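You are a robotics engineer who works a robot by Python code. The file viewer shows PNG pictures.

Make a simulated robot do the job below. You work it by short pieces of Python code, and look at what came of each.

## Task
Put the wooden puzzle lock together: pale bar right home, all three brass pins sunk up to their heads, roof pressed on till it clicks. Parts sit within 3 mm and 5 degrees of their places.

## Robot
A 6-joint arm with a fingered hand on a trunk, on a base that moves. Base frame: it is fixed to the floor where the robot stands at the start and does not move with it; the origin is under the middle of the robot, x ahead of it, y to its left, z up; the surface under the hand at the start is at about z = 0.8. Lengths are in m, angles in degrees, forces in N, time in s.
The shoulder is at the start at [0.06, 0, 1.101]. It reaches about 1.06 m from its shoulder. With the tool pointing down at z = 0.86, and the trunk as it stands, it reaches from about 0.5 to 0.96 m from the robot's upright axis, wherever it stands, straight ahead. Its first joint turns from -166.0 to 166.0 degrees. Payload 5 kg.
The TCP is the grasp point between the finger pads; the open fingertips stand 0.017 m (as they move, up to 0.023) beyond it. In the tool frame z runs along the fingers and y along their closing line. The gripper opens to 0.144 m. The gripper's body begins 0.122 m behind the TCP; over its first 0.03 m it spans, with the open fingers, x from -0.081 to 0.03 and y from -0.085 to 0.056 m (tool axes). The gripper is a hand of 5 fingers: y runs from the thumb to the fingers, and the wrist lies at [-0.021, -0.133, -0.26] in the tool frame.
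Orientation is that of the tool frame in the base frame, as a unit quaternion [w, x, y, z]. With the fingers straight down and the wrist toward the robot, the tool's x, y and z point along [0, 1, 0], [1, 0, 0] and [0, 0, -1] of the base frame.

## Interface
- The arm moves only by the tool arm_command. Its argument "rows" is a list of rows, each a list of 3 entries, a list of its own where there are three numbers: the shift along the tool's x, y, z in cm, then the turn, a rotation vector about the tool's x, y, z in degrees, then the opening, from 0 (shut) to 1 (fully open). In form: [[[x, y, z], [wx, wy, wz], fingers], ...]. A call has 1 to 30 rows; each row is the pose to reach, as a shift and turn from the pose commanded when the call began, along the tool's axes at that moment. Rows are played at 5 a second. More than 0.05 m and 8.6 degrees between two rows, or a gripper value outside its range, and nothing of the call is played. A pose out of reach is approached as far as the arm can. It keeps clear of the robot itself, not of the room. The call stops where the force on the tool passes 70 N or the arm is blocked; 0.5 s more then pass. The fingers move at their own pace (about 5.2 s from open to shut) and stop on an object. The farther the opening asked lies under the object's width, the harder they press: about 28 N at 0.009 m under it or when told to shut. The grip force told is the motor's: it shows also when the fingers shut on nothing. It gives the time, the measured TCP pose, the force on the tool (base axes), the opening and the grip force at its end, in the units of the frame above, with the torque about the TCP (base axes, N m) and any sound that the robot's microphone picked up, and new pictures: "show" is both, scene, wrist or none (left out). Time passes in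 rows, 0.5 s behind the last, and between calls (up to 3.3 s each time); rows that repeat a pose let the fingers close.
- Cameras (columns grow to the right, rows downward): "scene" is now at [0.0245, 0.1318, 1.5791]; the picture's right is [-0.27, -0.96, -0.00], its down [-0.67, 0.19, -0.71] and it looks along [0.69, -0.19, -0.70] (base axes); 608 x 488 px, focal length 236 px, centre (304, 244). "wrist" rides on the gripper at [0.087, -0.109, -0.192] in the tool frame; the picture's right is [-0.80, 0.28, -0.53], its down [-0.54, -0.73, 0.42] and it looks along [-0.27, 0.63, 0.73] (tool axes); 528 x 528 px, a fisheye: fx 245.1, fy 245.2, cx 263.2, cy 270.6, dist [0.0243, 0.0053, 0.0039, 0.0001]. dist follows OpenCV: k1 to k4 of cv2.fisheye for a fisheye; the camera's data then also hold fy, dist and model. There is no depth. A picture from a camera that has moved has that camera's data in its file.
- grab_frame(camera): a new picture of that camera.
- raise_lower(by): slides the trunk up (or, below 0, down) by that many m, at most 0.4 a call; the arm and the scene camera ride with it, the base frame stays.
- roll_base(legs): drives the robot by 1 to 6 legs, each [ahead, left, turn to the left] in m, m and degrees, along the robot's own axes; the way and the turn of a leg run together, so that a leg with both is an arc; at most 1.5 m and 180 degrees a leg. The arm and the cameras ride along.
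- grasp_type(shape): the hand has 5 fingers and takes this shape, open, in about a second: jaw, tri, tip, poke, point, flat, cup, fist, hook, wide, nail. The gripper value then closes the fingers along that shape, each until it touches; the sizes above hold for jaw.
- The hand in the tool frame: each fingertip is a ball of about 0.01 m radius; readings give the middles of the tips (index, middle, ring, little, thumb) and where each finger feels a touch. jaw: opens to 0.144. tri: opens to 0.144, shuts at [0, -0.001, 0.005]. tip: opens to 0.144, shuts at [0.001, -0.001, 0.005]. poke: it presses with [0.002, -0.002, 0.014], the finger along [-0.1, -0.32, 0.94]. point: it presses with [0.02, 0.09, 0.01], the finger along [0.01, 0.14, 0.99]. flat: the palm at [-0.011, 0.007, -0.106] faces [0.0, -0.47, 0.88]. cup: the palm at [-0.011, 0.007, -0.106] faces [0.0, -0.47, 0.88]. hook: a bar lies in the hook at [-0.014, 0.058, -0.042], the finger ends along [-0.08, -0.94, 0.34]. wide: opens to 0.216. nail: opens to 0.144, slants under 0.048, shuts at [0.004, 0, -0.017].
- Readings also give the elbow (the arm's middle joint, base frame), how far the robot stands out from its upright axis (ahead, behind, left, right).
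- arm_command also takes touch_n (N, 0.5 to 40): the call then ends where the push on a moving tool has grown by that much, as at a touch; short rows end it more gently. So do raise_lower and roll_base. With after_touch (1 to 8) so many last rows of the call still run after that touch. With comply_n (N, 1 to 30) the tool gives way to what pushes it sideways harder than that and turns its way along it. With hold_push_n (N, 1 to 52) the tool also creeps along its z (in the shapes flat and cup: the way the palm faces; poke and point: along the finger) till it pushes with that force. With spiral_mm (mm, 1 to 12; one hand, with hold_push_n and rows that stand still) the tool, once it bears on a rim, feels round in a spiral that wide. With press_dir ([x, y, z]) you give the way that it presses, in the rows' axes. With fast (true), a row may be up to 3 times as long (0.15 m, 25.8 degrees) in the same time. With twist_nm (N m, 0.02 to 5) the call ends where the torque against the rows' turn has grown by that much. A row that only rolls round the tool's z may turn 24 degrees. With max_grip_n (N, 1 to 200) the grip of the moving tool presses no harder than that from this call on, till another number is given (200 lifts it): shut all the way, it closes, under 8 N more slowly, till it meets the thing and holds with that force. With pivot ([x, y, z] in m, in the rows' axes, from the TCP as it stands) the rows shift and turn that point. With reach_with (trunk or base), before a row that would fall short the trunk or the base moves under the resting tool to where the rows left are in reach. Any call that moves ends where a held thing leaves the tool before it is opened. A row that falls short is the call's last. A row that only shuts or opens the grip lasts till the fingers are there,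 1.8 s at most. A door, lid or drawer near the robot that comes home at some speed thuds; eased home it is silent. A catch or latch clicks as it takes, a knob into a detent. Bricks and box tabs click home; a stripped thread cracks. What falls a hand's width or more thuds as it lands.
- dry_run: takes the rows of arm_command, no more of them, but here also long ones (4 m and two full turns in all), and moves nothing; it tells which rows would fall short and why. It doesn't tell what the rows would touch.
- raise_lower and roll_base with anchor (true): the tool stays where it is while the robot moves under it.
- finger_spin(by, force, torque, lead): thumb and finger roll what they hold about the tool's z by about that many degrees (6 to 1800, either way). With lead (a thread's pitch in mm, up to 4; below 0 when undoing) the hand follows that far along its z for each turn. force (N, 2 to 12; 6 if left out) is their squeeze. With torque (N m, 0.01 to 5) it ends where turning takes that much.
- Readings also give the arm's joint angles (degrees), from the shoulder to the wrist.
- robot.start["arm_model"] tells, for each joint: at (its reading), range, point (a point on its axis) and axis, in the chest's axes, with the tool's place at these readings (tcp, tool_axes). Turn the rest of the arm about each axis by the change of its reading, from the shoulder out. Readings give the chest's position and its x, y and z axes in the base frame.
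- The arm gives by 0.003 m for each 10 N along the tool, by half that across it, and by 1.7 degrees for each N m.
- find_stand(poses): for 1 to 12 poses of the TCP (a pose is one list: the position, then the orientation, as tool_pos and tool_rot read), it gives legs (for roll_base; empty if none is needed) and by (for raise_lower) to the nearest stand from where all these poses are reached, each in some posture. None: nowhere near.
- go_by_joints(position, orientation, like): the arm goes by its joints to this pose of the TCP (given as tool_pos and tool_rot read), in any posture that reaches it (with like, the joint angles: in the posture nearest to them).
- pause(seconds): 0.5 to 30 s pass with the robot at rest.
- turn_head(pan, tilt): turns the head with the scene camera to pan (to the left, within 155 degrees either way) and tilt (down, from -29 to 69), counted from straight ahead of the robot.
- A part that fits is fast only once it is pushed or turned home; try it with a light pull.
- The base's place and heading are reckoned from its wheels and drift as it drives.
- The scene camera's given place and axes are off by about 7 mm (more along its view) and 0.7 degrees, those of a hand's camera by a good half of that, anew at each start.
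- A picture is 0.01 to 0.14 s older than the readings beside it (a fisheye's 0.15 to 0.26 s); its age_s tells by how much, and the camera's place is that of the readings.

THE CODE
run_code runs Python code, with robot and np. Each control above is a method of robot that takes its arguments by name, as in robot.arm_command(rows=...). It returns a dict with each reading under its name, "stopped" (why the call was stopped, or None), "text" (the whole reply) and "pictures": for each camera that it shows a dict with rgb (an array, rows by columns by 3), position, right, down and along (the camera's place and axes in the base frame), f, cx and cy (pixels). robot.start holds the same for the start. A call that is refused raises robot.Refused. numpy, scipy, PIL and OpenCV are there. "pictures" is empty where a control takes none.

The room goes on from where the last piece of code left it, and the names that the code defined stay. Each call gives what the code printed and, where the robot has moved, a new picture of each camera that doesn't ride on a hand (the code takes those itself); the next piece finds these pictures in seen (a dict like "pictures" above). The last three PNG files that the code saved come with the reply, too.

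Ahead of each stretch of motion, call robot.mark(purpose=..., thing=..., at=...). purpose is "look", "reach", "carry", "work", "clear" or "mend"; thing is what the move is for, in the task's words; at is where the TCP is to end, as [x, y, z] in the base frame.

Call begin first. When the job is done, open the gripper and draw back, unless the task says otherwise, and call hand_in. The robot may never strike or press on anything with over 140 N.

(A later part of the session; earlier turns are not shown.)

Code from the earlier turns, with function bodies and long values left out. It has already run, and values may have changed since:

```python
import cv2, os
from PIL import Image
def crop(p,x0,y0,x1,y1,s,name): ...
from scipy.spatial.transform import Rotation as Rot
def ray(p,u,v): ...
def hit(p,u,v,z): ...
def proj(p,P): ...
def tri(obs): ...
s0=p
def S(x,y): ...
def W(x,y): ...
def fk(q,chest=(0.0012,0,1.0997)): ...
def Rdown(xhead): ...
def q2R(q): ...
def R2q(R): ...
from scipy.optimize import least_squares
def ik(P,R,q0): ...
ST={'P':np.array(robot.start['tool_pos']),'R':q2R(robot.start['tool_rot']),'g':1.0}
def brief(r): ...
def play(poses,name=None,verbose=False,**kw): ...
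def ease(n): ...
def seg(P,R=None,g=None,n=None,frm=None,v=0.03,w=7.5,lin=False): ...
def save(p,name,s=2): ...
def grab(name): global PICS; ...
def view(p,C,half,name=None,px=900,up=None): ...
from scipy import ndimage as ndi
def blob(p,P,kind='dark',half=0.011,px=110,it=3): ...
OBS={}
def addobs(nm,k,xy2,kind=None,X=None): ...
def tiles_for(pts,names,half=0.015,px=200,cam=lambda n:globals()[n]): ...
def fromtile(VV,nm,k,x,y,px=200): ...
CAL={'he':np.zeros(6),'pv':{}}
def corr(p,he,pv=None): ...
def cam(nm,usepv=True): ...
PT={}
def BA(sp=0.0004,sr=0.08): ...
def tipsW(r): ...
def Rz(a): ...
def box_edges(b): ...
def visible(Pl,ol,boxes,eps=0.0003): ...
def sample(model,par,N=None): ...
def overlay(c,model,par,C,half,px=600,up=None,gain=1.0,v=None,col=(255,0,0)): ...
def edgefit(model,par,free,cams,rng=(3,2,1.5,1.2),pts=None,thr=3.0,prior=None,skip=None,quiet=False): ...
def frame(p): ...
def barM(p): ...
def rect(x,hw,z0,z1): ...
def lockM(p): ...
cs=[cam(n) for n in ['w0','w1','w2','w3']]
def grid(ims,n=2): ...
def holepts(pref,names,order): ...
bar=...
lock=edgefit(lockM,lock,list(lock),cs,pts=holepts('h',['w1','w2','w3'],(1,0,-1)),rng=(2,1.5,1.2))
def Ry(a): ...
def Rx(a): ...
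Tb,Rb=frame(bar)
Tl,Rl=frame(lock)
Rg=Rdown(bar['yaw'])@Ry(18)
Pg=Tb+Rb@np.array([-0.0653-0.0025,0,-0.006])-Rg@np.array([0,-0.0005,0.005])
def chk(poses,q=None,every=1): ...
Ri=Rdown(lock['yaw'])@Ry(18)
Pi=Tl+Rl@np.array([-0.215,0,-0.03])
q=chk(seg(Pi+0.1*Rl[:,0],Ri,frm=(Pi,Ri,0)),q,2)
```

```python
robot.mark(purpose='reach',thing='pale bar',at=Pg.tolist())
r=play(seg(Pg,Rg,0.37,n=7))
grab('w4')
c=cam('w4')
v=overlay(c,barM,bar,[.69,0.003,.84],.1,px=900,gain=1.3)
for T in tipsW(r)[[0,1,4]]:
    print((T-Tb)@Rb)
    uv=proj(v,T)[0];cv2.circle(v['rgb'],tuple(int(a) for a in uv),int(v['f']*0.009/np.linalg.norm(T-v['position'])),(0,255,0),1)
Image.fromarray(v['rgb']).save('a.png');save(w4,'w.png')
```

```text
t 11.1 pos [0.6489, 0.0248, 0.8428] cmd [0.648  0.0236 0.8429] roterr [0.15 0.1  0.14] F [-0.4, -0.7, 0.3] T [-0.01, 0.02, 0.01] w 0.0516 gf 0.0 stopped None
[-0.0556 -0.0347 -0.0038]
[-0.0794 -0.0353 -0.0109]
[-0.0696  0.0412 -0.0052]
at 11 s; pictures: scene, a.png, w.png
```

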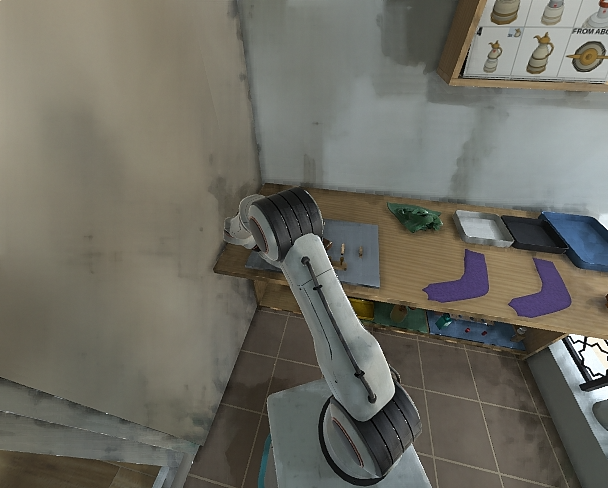

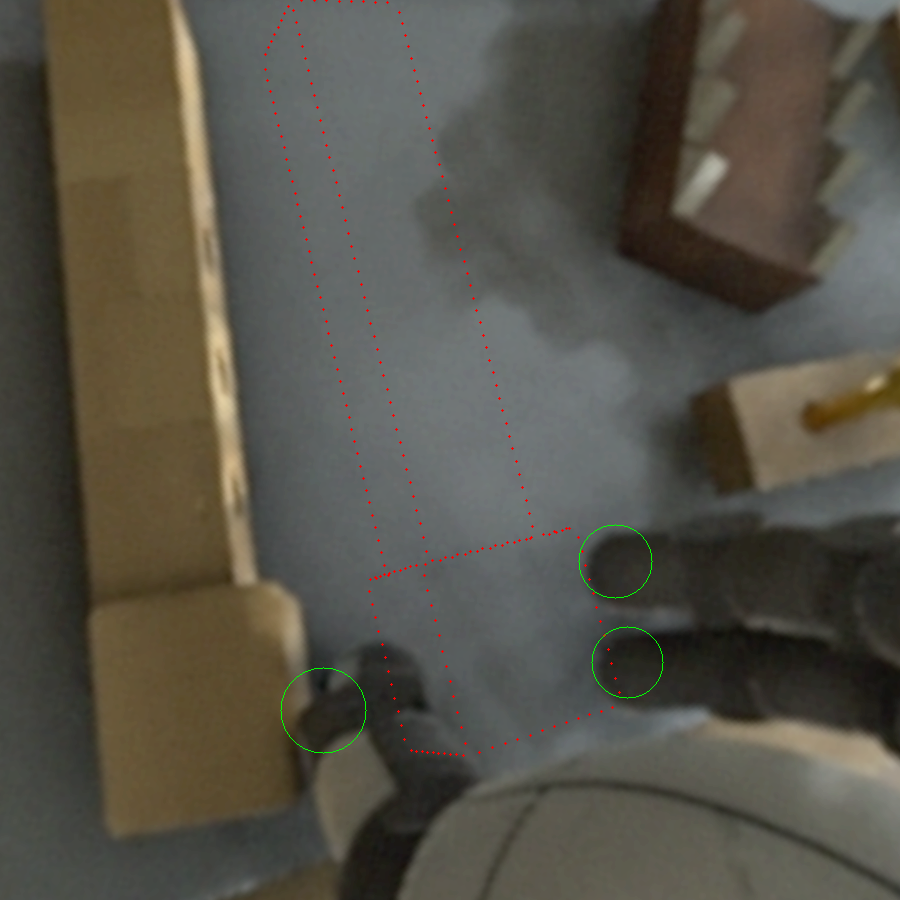

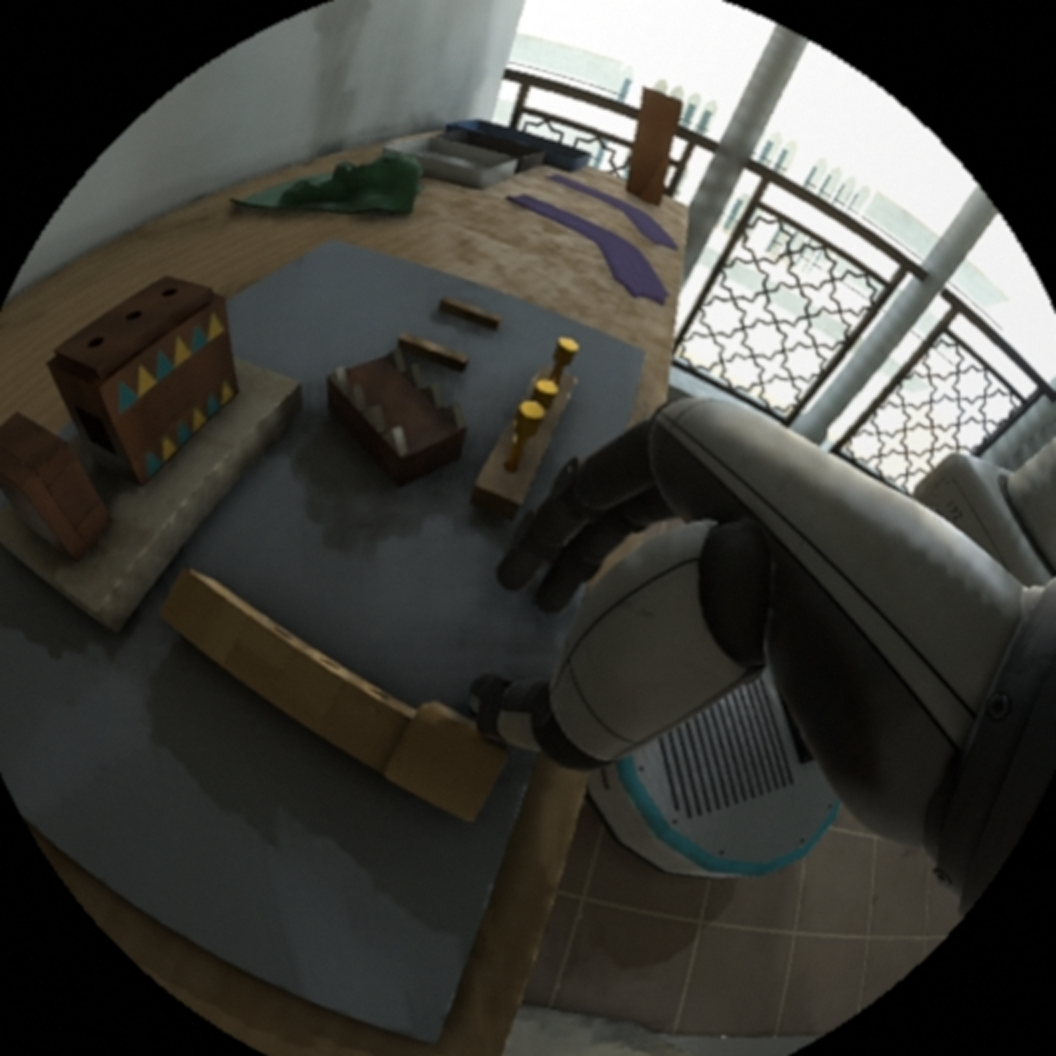

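```python
print(r['text'])
w4a=w4
grab('w4b')
print(np.abs(w4b['rgb'].astype(int)-w4['rgb']).mean())
c=cam('w4b')
v=view(c,tipsW(r)[4],0.05,'a.png')
crop(seen['scene'],215,185,395,305,6,'b.png')
save(w4b,'w.png')
```

```text
t: 11.1
tool_pos: [0.6489, 0.0248, 0.8428]
tool_rot: [0.035, 0.961, -0.228, 0.151]
contact_force: [-0.4, -0.7, 0.3]
torque: [-0.01, 0.02, 0.01]
grip_width: 0.0516
grasp_force: 0.0
shape: tri
fingertips: [[0.012, 0.0357, 0.0064], [-0.0128, 0.0362, 0.0059], [-0.0352, -0.0107, -0.0791], [-0.0525, -0.0117, -0.0889], [-0.0016, -0.0403, 0.0037]]
touch: [-, -, -, -, [0.0048, -0.0514, 0.007]]
joint angles: [-18.5, 41.5, 0.0, 91.9, -63.2, 83.1, 139.1]
elbow: [0.3098, 0.0825, 1.34]
joints allow a turn about the tool's z of: [80.0, -110.0]
trunk travel left (down, up): [-0.51, 0.08]
robot x, y, heading: [-0.0012, -0.0007, -0.3]
stands out: [0.741, 0.319, 0.319, 0.319]
chest position: [0.0009, 0.0011, 1.1005]
chest axes: [[1.0, 0.0001, -0.0014], [-0.0001, 1.0, -0.0009], [0.0014, 0.0009, 1.0]]
head pan, tilt: [-15.6, 44.4]
0.825523224670952
at 11 s; pictures: a.png, b.png, w.png
```

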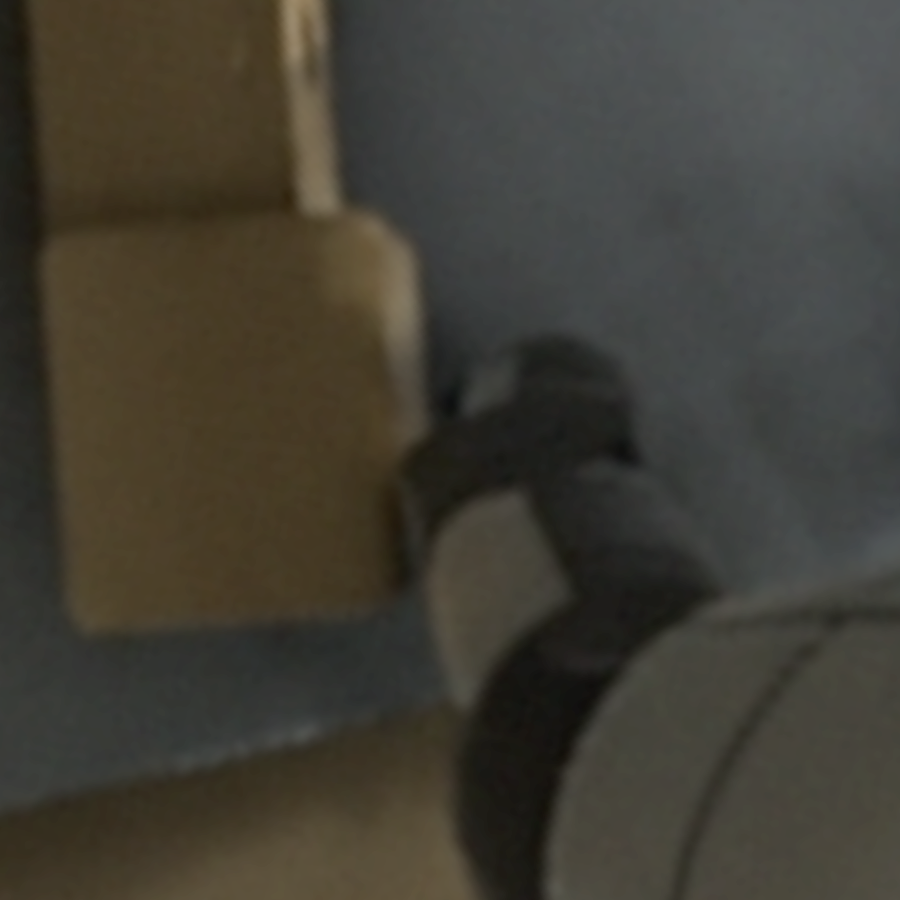

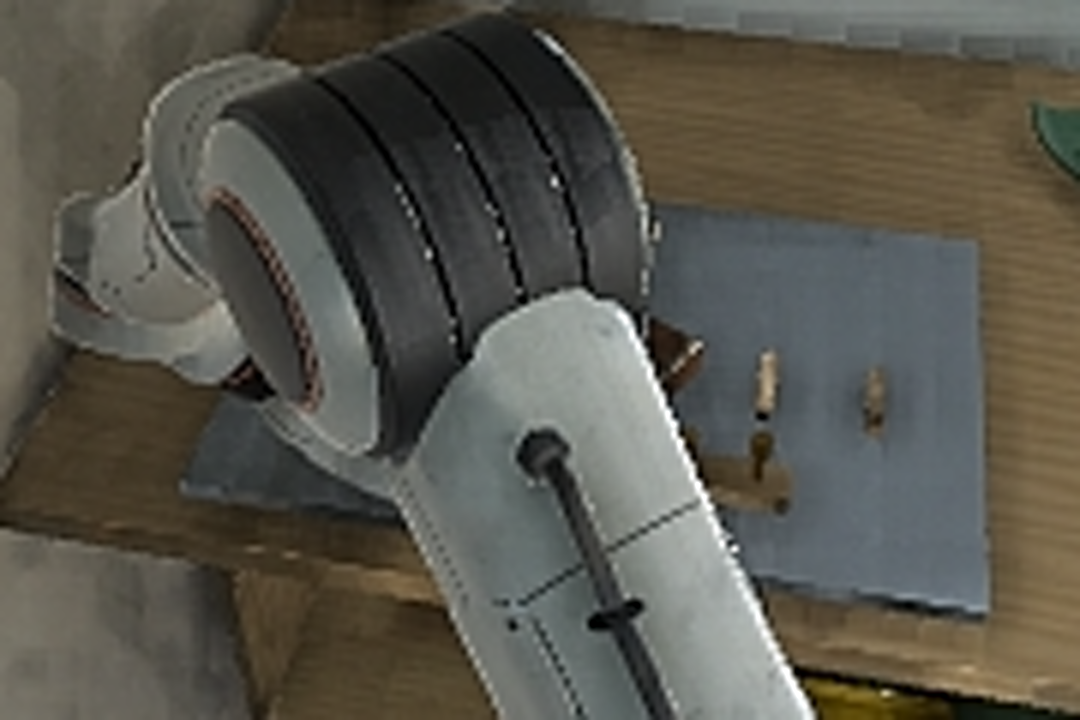

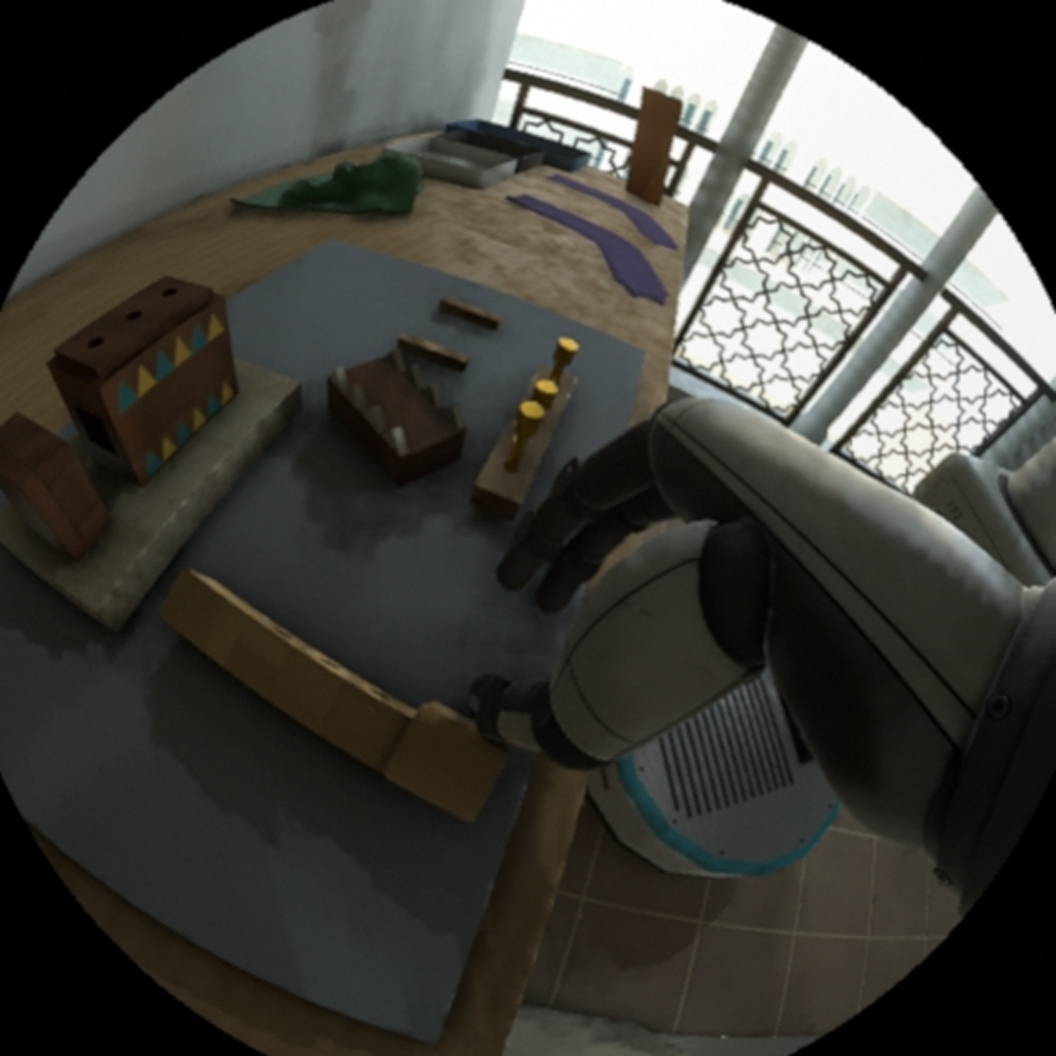

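```python
r=robot.pause(seconds=0.5);print(r['text']);ST['r']=r
grab('w4c');c=cam('w4c')
print(np.abs(w4c['rgb'].astype(int)-w4['rgb']).mean())
vv=view(c,[.71,.055,.85],0.125,'a.png',px=1000)
v2=overlay(c,lockM,lock,[.8,-.116,.86],.2,px=900,gain=1.4,col=(0,255,0))
for k in ['pL','pM','pR']: cv2.circle(v2['rgb'],tuple(int(a) for a in proj(v2,PT[k])[0]),2,(255,0,0),-1)
Image.fromarray(v2['rgb']).save('b.png')
```

```text
t: 11.6
tool_pos: [0.6487, 0.0247, 0.8432]
tool_rot: [0.035, 0.961, -0.228, 0.149]
contact_force: [-0.4, -0.1, 0.1]
mean force: [-0.13, -0.18, 0.0]
torque: [0.0, 0.01, -0.01]
grip_width: 0.0524
grasp_force: 0.0
shape: tri
fingertips: [[0.012, 0.0357, 0.0064], [-0.0128, 0.0362, 0.0059], [-0.0352, -0.0107, -0.0791], [-0.0521, -0.0106, -0.088], [-0.0002, -0.0377, 0.0037]]
joint angles: [-18.5, 41.6, 0.0, 91.8, -63.2, 83.3, 138.9]
elbow: [0.3098, 0.0825, 1.34]
trunk travel left (down, up): [-0.51, 0.08]
robot x, y, heading: [-0.0013, -0.0007, -0.3]
stands out: [0.741, 0.319, 0.319, 0.319]
chest position: [0.0008, 0.0011, 1.1007]
chest axes: [[1.0, 0.0001, -0.0013], [-0.0001, 1.0, -0.0008], [0.0013, 0.0008, 1.0]]
head pan, tilt: [-15.7, 44.4]
6.9483865645087235
at 12 s; pictures: scene, a.png, b.png
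```

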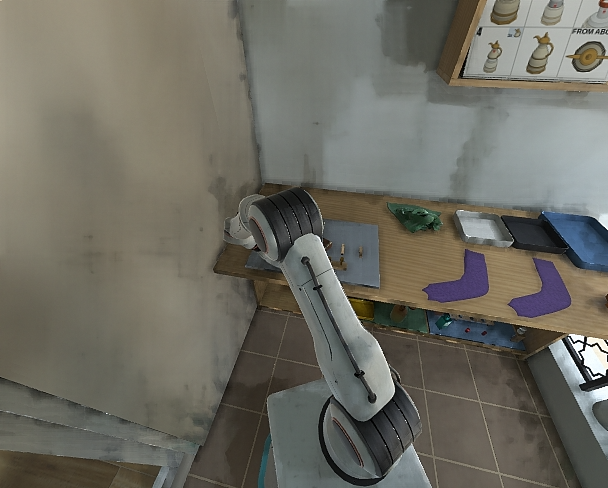

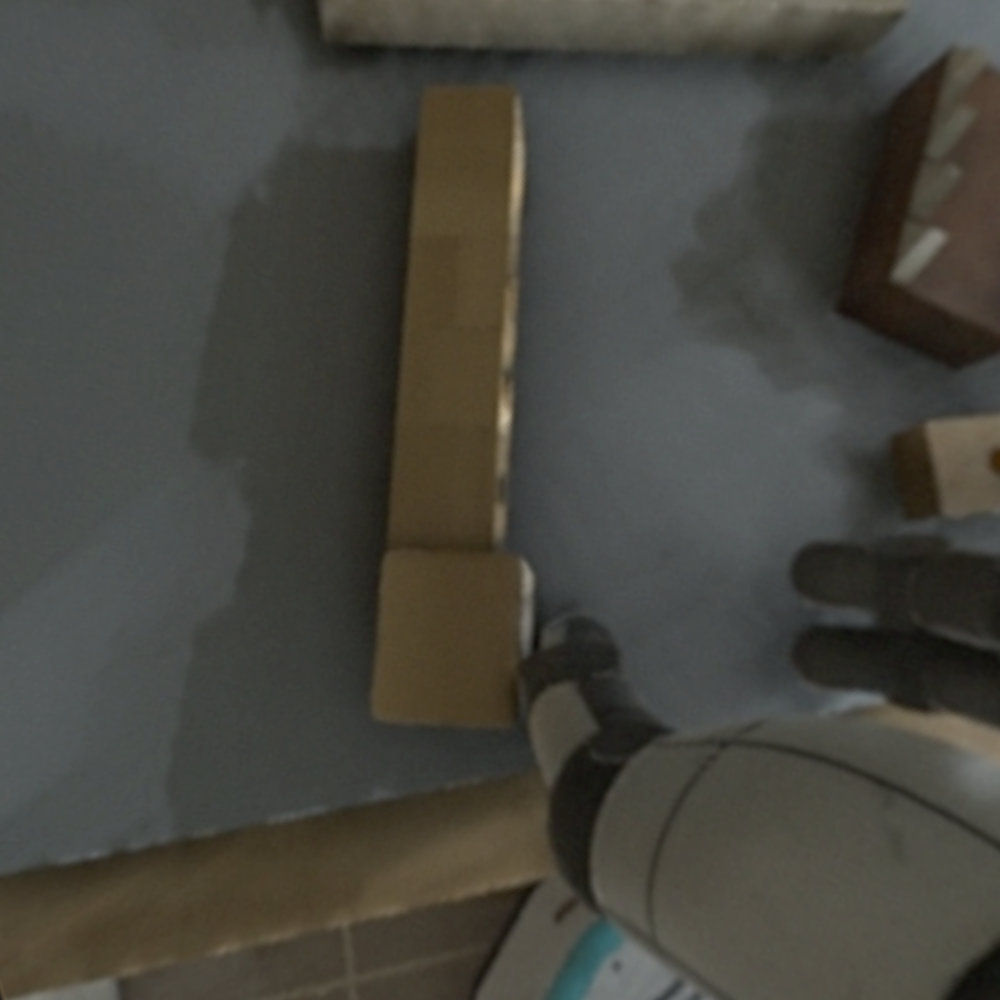

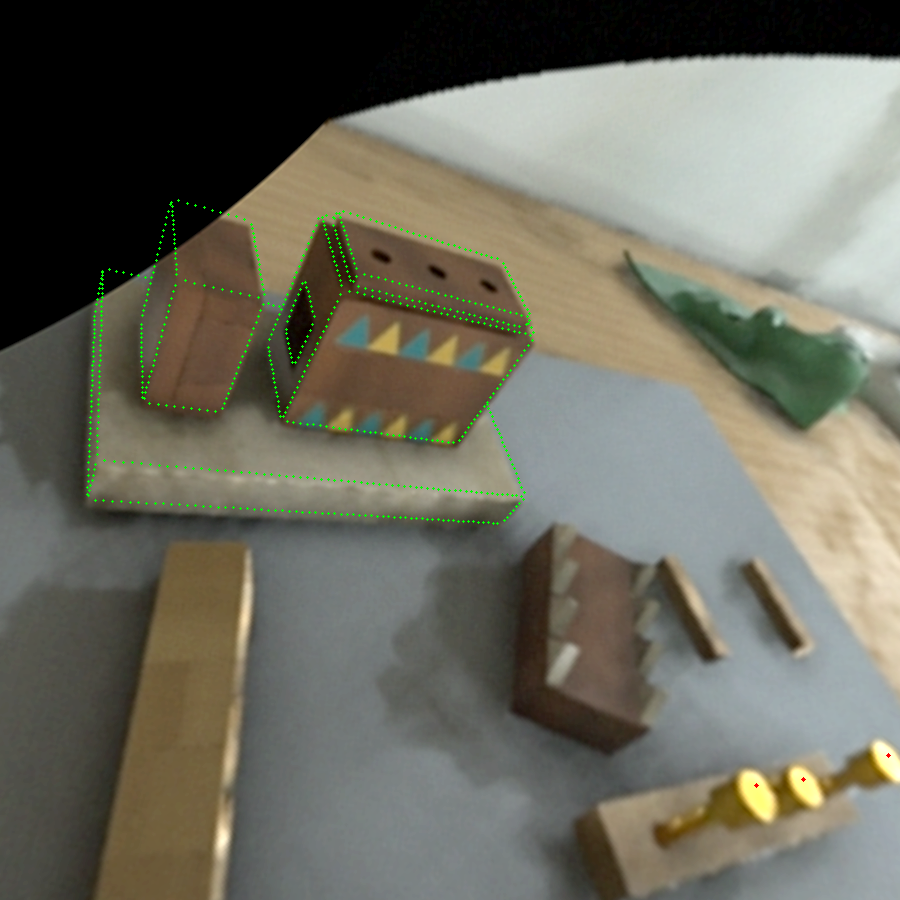

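```python
def autoobs(nm,keys,show=True):
    c=cam(nm);t=[]
    for k in keys:
        uv,ar,im,cc=blob(c,PT[k],'yellow' if k[0] in 'yp' else 'dark');OBS[(nm,k)]=uv
        im=im.copy();cv2.circle(im,(int(cc[0]),int(cc[1])),2,(255,0,0),-1);t.append(im)
    return np.hstack(t)
t=autoobs('w4c',['h1','h2','h3','y1','y2','y3'])
im,VV=tiles_for({k:PT[k] for k in ['mFR','mBR','mFL','pL','pM','pR']},['w4c'],half=0.02,cam=cam)
Image.fromarray(im).save('b.png')
def pnp(v,pairs,par):
    free=['x','y','z','yaw','pitch','roll']
    def f(x):
        pp=dict(par);pp.update(zip(free,x));T,R=frame(pp)
        return np.concatenate([proj(v,R@np.array(L)+T)[0]-uv for L,uv in pairs])
    s=least_squares(f,[par[k] for k in free],x_scale=[.001]*3+[1]*3);pp=dict(par);pp.update(zip(free,s.x));print(s.x,s.fun.round(1));return pp
b=bar
b2=pnp(vv,[([b['tip'],b['hw'],-b['h']],(423,88)),([b['tip'],b['hw'],0],(515,89)),([b['sh'],b['kw'],-b['h']],(384,549)),([b['end'],b['kw'],-b['h']],(371,723)),([b['sh'],b['kw'],b['kt']],(524,553)),([b['end'],b['kw'],b['kt']],(516,728)),([0,0,0],(507,376)),([.026,0,0],(511,280)),([-.026,0,0],(502,484))],dict(bar,x=.73,y=.04,roll=64))
Image.fromarray(overlay(c,barM,b2,[.71,.055,.85],0.125,px=1000,gain=1.4)['rgb']).save('a.png')
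T,R=frame(b2)
for L in [[b['tip'],-b['hw'],0],[b['tip'],-b['hw'],-b['h']],[b['sh'],-b['kw'],-b['h']],[b['end'],-b['kw'],-b['h']],[b['sh'],-b['kw'],b['kt']]]: print(L,R@np.array(L)+T)
```

```text
[  0.7328   0.0352   0.8466 -38.2642   5.5072  66.373 ] [ -0.5  -1.4  -3.1 -11.3  -2.7  -3.   -2.8  -2.5   0.2  -6.5   2.5  -1.1
   1.9  11.5   1.4  16.8   3.2  -0.3]
[np.float64(0.08417231412948509), np.float64(-0.013232627007726143), 0] [ 0.7944 -0.0202  0.8264]
[np.float64(0.08417231412948509), np.float64(-0.013232627007726143), np.float64(-0.024985627686010238)] [ 0.8078 -0.0016  0.8165]
[np.float64(-0.04587451534656104), np.float64(-0.01881131392616798), np.float64(-0.024985627686010238)] [0.7044 0.0771 0.8238]
[np.float64(-0.08470791765430237), np.float64(-0.01881131392616798), np.float64(-0.024985627686010238)] [0.6741 0.1011 0.8276]
[np.float64(-0.04587451534656104), np.float64(-0.01881131392616798), np.float64(0.008257242662695296)] [0.6866 0.0524 0.8371]
at 12 s; pictures: b.png, a.png
```

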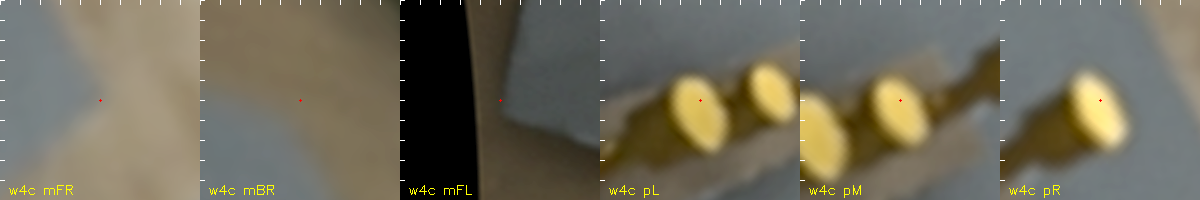

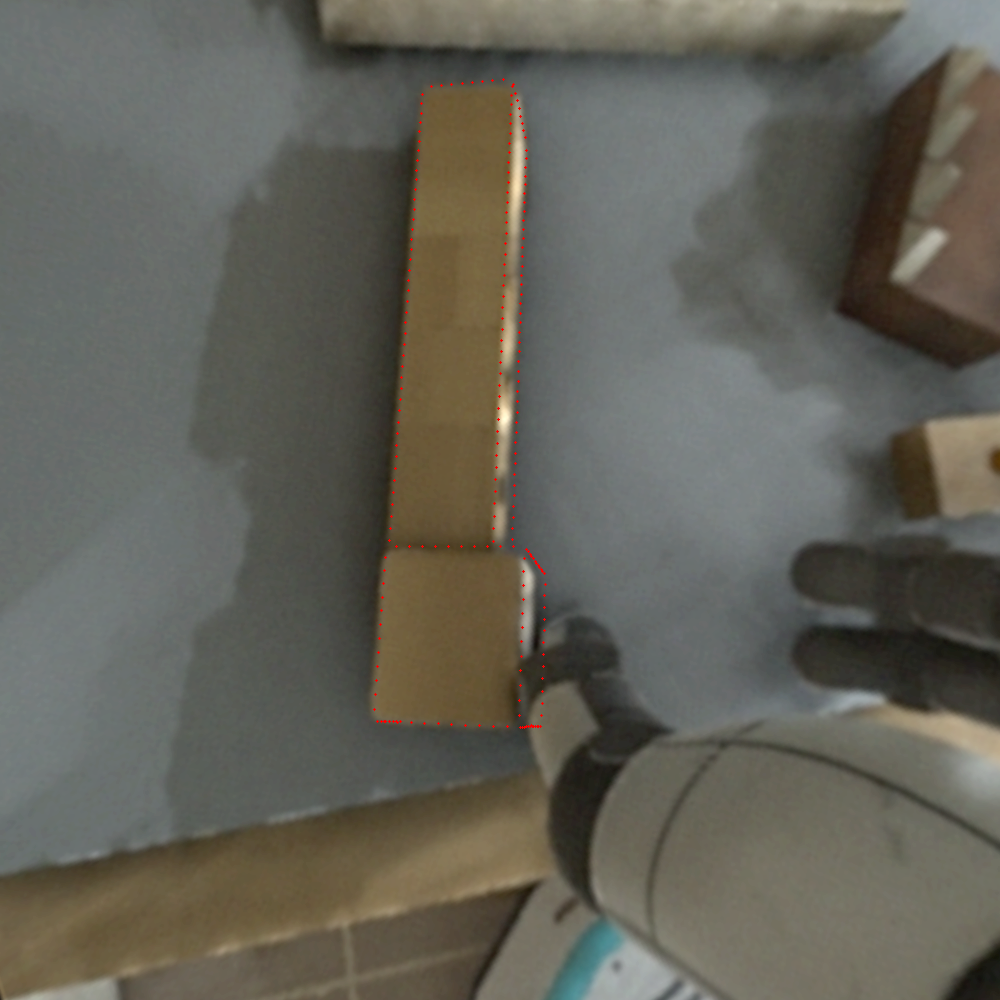

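```python
for a in [('w4c','mFR',114,110),('w4c','mBR',288,110),('w4c','mFL',505,117),('w4c','pL',700,113),('w4c','pM',901,111),('w4c','pR',1099,110)]: fromtile(VV,*a)
BA()
cs=[cam(n) for n in ['w0','w1','w2','w3']]
d=PT['b2']-Tb;bar.update(x=bar['x']+d[0],y=bar['y']+d[1],z=bar['z']+d[2]);lock.update(x=lock['x']+d[0],y=lock['y']+d[1],z=lock['z']+d[2])
bar=edgefit(barM,bar,['x','y','z','yaw','sh','tip','hw','h','end','kw','kb','kt'],cs,pts=holepts('b',['w1','w2','w3'],(-1,0,1)),rng=(1.5,1.2))
lock=edgefit(lockM,lock,[k for k in lock if k!='bl'],cs+[cam('w4c')],pts=holepts('h',['w1','w2','w3','w4c'],(1,0,-1)),rng=(1.5,1.2))
b2.update({k:bar[k] for k in ['sh','tip','hw','h','end','kw','kb','kt']});b2.update(x=b2['x']+d[0],y=b2['y']+d[1],z=b2['z']+d[2])
c=cam('w4c')
F6=['x','y','z','yaw','pitch','roll']
b2=edgefit(barM,b2,F6,[c])
CAL['pv']['w4']=CAL['pv']['w4c']
c4=cam('w4')
Image.fromarray(np.hstack([overlay(c,barM,b2,[.71,.055,.85],0.125,px=700,gain=1.4)['rgb'],overlay(c4,barM,b2,[.71,.055,.85],0.125,px=700,gain=1.4)['rgb']])).save('a.png')
T,R=frame(b2);b=b2
for L in [[b['tip'],-b['hw'],0],[b['tip'],-b['hw'],-b['h']],[b['sh'],-b['kw'],-b['h']],[b['end'],-b['kw'],-b['h']],[b['sh'],-b['kw'],b['kt']]]: print(np.array(L),R@np.array(L)+T)
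print('thumb in bar',(tipsW(ST['r'])[4]-T)@R,tipsW(ST['r'])[4])
```

```text
cost 32.562301693742555 n 168 he mm [2.5417 5.0124 6.1351] [1.4851 1.2876 2.2491] deg [-0.4101 -0.2325 -0.0867] [0.1199 0.1266 0.1811]
w0 [-0.01  0.14  0.13] [ 0.05 -0.03  0.03] bad {'mFL': [-1.47, -0.35], 'pL': [-0.46, -0.37]}
w1 [ 0.12 -0.54 -0.61] [-0.11  0.11  0.09] bad {}
w2 [-0.15  0.37  0.41] [ 0.03  0.01 -0.1 ] bad {}
w3 [-0.08 -0.1  -0.55] [ 0.   -0.01  0.06] bad {'mFL': [0.08, -0.68], 'mFR': [0.37, -0.38]}
w4c [0.12 0.08 0.53] [-0.02 -0.09 -0.1 ] bad {'mFR': [-0.7, 0.23]}
b1 [0.6867 0.0049 0.836 ] [0.9 0.9 2.3]
b2 [ 0.71   -0.0066  0.8365] [0.8 0.9 2.3]
b3 [ 0.7335 -0.0186  0.8365] [0.8 0.9 2.3]
h1 [ 0.864  -0.0925  0.9131] [0.7 0.8 2.3]
h2 [ 0.8523 -0.1155  0.9131] [0.7 0.8 2.3]
h3 [ 0.8406 -0.1389  0.913 ] [0.7 0.7 2.3]
mBR [ 0.7928 -0.4656  0.8112] [1.3 5.2 3.7]
mFL [0.7059 0.2041 0.8124] [1.5 1.9 2.8]
mFR [ 0.4518 -0.296   0.807 ] [1.2 1.3 2.7]
pL [ 0.6325 -0.0949  0.8761] [0.8 0.8 2.3]
pM [ 0.6102 -0.1395  0.8602] [0.8 0.8 2.3]
pR [ 0.5874 -0.1843  0.868 ] [0.8 0.8 2.4]
y1 [ 0.8388 -0.0863  0.8922] [0.7 0.8 2.2]
y2 [ 0.8266 -0.1101  0.8923] [0.7 0.7 2.3]
y3 [ 0.8147 -0.1342  0.8917] [0.6 0.7 2.3]
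n 801 med 0.13 {'x': (0.7101, 0.0001), 'y': (-0.0066, 0.0), 'z': (0.8367, 0.0001), 'yaw': (-26.8366, 0.0397), 'sh': (-0.046, 0.0001), 'tip': (0.0845, 0.0002), 'hw': (0.0133, 0.0), 'h': (0.0251, 0.0002), 'end': (-0.0849, 0.0002), 'kw': (0.0189, 0.0001), 'kb': (0.0239, 0.0004), 'kt': (0.0084, 0.0002)}
n 2869 med 0.14 {'x': (0.8525, 0.0), 'y': (-0.1155, 0.0), 'z': (0.9128, 0.0001), 'yaw': (63.1622, 0.028), 'bw': (0.0204, 0.0), 'bh': (0.0059, 0.0001), 'l': (0.045, 0.0), 'w': (0.0245, 0.0001), 'H': (0.0779, 0.0001), 'k0': (0.0702, 0.0001), 'k1': (0.1, 0.0001), 'kw': (0.0243, 0.0001), 'kt': (0.0176, 0.0001), 'p0': (-0.0751, 0.0001), 'p1': (0.1154, 0.0001), 'pw': (0.0549, 0.0001), 'pb': (0.1011, 0.0001), 'tw': (0.0131, 0.0002), 't0': (0.0567, 0.0002), 't1': (0.0303, 0.0002)}
n 187 med 0.14 {'x': (0.7321, 0.0002), 'y': (0.0389, 0.0002), 'z': (0.8426, 0.0004), 'yaw': (-38.6385, 0.085), 'pitch': (3.1962, 0.4028), 'roll': (70.3184, 0.1643)}
[ 0.0845 -0.0133  0.    ] [ 0.7946 -0.0168  0.8254]
[ 0.0845 -0.0133 -0.0251] [0.8091 0.0019 0.817 ]
[-0.046  -0.0189 -0.0251] [0.7059 0.082  0.819 ]
[-0.0849 -0.0189 -0.0251] [0.6755 0.1063 0.8211]
[-0.046  -0.0189  0.0084] [0.6866 0.0569 0.8302]
thumb in bar [-0.0629 -0.0149  0.0224] [0.6665 0.058  0.8396]
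at 12 s; pictures: a.png
```

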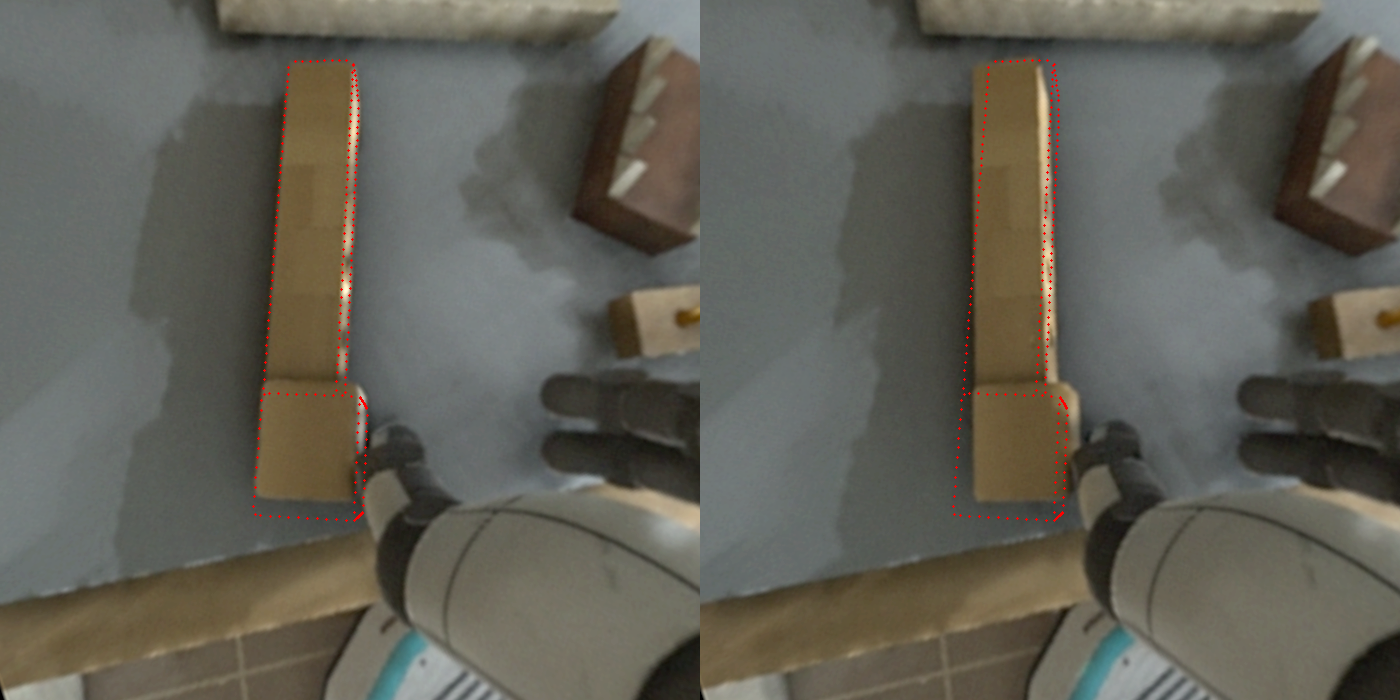

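```python
left=np.array([0.6225,0.7826,0])
P0=ST['P'].copy();R0=ST['R']
path=[(0.0012,0.002),(0.0035,0.0055),(0.0065,0.0095),(0.010,0.0135),(0.0135,0.0175),(0.0175,0.0215),(0.022,0.0255),(0.027,0.030),(0.032,0.036),(0.037,0.044),(0.041,0.052),(0.043,0.056)]
poses=[(P0+left*a+np.array([0,0,b_]),R0,0.37) for a,b_ in path]
robot.mark(purpose='mend',thing='pale bar',at=poses[-1][0].tolist())
r=play(poses,verbose=True)
grab('w5');c=cam('w5');save(w5,'w.png')
vv=view(c,[.73,.06,.84],0.125,'a.png',px=1000)
```

```text
t 14.3 pos [0.6747, 0.0591, 0.8993] cmd [0.6748 0.0573 0.8989] roterr [0.21 0.32 0.14] F [0.6, 0.2, -0.2] T [-0.01, -0.02, 0.01] w 0.0524 gf 0.0 stopped None
t: 14.3
tool_pos: [0.6747, 0.0591, 0.8993]
tool_rot: [0.035, 0.961, -0.228, 0.149]
contact_force: [0.6, 0.2, -0.2]
torque: [-0.01, -0.02, 0.01]
grip_width: 0.0524
grasp_force: 0.0
shape: tri
fingertips: [[0.012, 0.0357, 0.0064], [-0.0128, 0.0362, 0.0059], [-0.0352, -0.0107, -0.0791], [-0.0513, -0.0113, -0.0882], [-0.0002, -0.0377, 0.0037]]
joint angles: [-20.8, 41.5, 0.0, 82.6, -64.9, 94.2, 130.2]
elbow: [0.3077, 0.0926, 1.3403]
joints allow a turn about the tool's z of: [80.0, -120.0]
trunk travel left (down, up): [-0.51, 0.08]
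robot x, y, heading: [-0.0013, -0.0007, -0.3]
stands out: [0.768, 0.319, 0.319, 0.319]
chest position: [0.0009, 0.0012, 1.1008]
chest axes: [[1.0, 0.0, -0.0014], [0.0, 1.0, -0.001], [0.0014, 0.001, 1.0]]
head pan, tilt: [-15.7, 44.4]
at 14 s; pictures: scene, w.png, a.png
```

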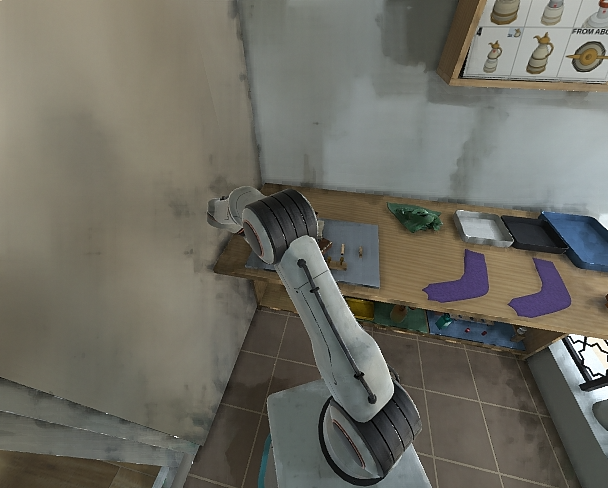

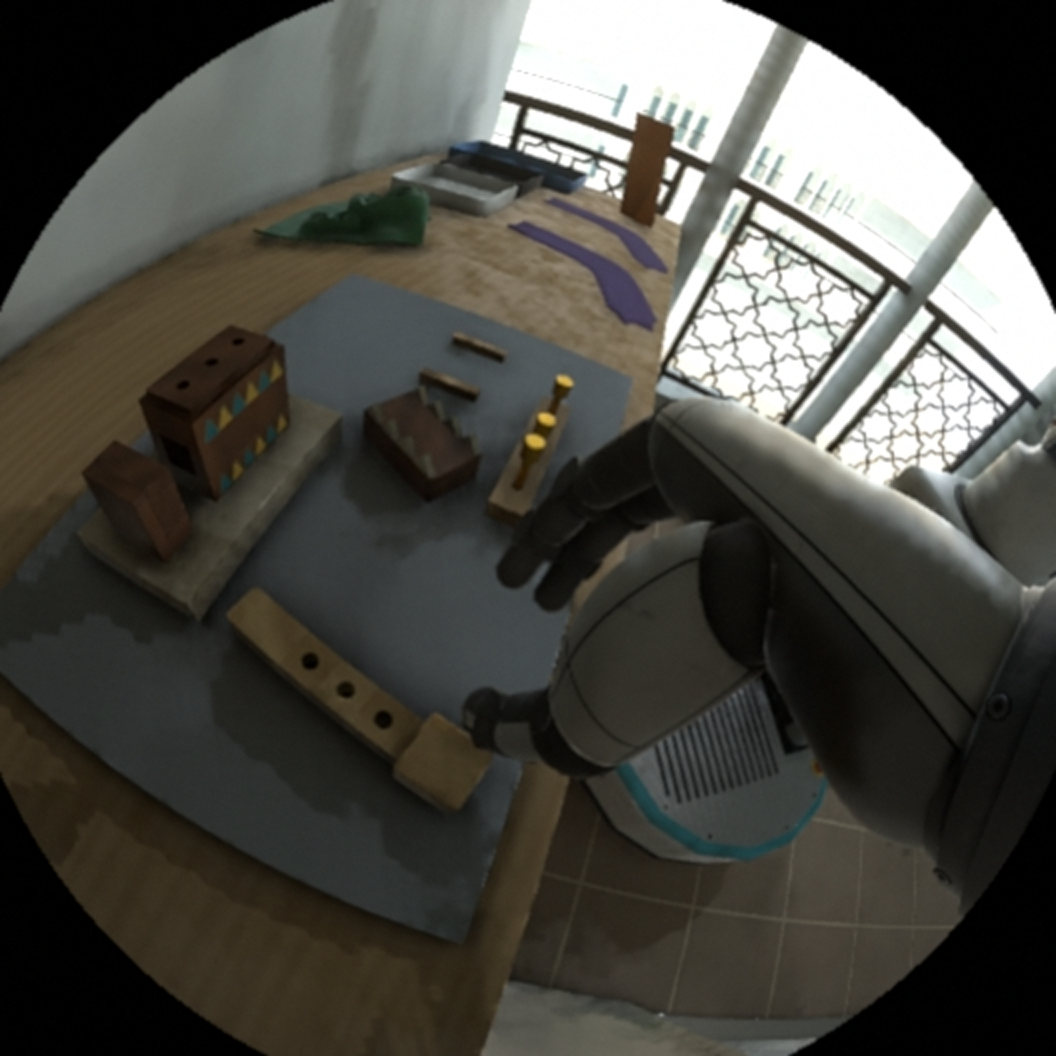

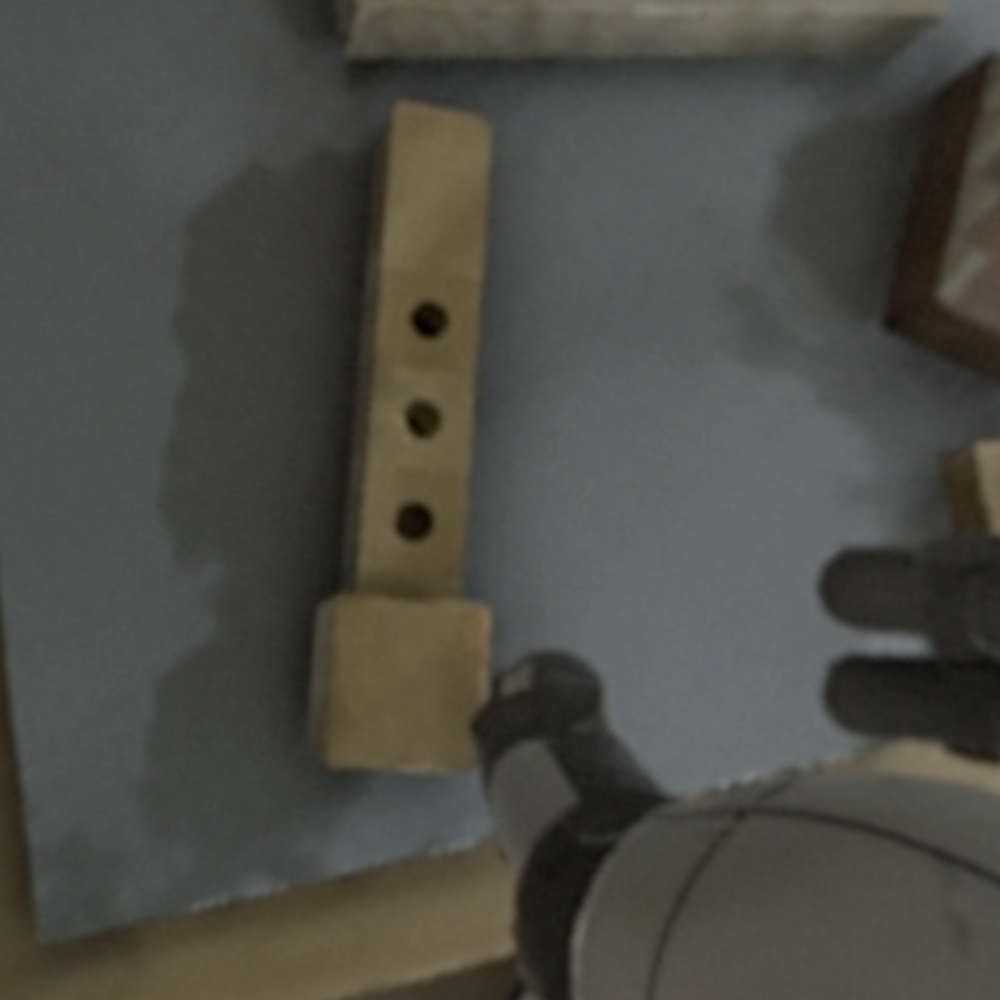

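```python
t=autoobs('w5',['h1','h2','h3','y1','y2','y3'])
im,VV=tiles_for({k:PT[k] for k in ['mFR','mBR','mFL','pL','pM','pR']},['w5'],half=0.02,cam=cam)
Image.fromarray(im).save('b.png')
hs=[hit(vv,*uv,bar['z']) for uv in [(414,522),(423,419),(429,319)]];print(hs)
d=hs[2]-hs[0];b3=dict(bar,x=hs[1][0],y=hs[1][1],yaw=np.degrees(np.arctan2(d[1],d[0])))
b3=edgefit(barM,b3,['x','y','yaw'],[c])
Tb,Rb=frame(b3)
sc=seen['scene']
_,_,J=fk(ST['r']['joint angles']);print(J,proj(sc,J))
im=cv2.resize(sc['rgb'][150:330,170:350],None,fx=5,fy=5,interpolation=cv2.INTER_CUBIC)
for uv in proj(sc,J[4:]): cv2.circle(im,(int((uv[0]-170+.5)*5),int((uv[1]-150+.5)*5)),4,(255,0,0),-1)
wr=np.array(ST['r']['tool_pos'])+ST['R']@np.array([-.021,-.133,-.26]);print('wrist',wr)
uv=proj(sc,wr)[0];cv2.circle(im,(int((uv[0]-170+.5)*5),int((uv[1]-150+.5)*5)),4,(0,255,0),-1)
uv=proj(sc,c['position'])[0];cv2.circle(im,(int((uv[0]-170+.5)*5),int((uv[1]-150+.5)*5)),4,(0,0,255),-1)
Image.fromarray(im).save('a.png')
U=np.array([.4514,.8923,0])
for z in (1.08,1.12,1.16,1.2): print(z,hit(sc,207,203,z),hit(sc,207,203,z)@U,hit(sc,208,222,z)@U)
print('wall',[hit(s0,*uv,0)@U for uv in [(257,308),(240,352),(205,440)]],'table',hit(s0,211.5,269,.81)@U,hit(s0,264,183,.81)@U, 'corner',tri([(s0,264,183),(cam('w0'),230,119),(cam('w1'),78.5,80.5)])[0]@U)
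for tl in (0,10,18,25):
    Rg=Rdown(b3['yaw'])@Ry(tl);Pg=Tb+Rb@np.array([-0.068,0,-0.006])-Rg@np.array([0,-0.0005,0.005])
    q,_=ik(Pg,Rg,ST['r']['joint angles']);print(tl,Pg,q.round(),fk(q)[2][5:]@U)
print(J[5:]@U)
```

```text
[array([0.7377, 0.0805, 0.8367]), array([0.7575, 0.0633, 0.8367]), array([0.7777, 0.0466, 0.8367])]
n 207 med 0.12 {'x': (0.7576, 0.0001), 'y': (0.0638, 0.0001), 'yaw': (-40.0302, 0.0562)}
[[0.0611 0.0002 0.9283]
 [0.061  0.0003 1.0999]
 [0.1269 0.0252 1.1794]
 [0.3076 0.094  1.3389]
 [0.4297 0.1404 1.2977]
 [0.6457 0.2225 1.1413]
 [0.6419 0.1772 1.0881]] [[359.3774 438.3558]
 [376.7827 423.9947]
 [353.1461 369.8099]
 [279.7027 227.2639]
 [246.1594 208.7662]
 [220.2474 214.4315]
 [238.9387 226.12  ]]
wrist [0.6452 0.2231 1.1401]
1.08 [0.8156 0.2796 1.08  ] 0.6176333910850066 0.5618874765302477
1.12 [0.7524 0.2679 1.12  ] 0.5786415577649018 0.5273651492878946
1.16 [0.6891 0.2562 1.16  ] 0.5396497244447972 0.49284282204554186
1.2 [0.6258 0.2445 1.2   ] 0.5006578911246925 0.45832049480318876
wall [np.float64(0.6531934087261309), np.float64(0.6549822460263832), np.float64(0.6625271929219034)] table 0.6322012365522225 0.6344145004869167 corner 0.6345621482262651
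0 [0.7052 0.1072 0.8357] [-17.  70.   0.  38. -67. 130. 101.] [0.5486 0.5076]
10 [0.7045 0.1077 0.8356] [-20.  64.   0.  51. -64. 117. 119.] [0.5591 0.5159]
18 [0.704  0.1082 0.8354] [-23.  61.   0.  58. -65. 110. 131.] [0.5671 0.5222]
25 [0.7036 0.1085 0.8352] [-25.  60.   0.  62. -68. 106. 140.] [0.5738 0.5274]
[0.49   0.4479]
at 14 s; pictures: b.png, a.png
```

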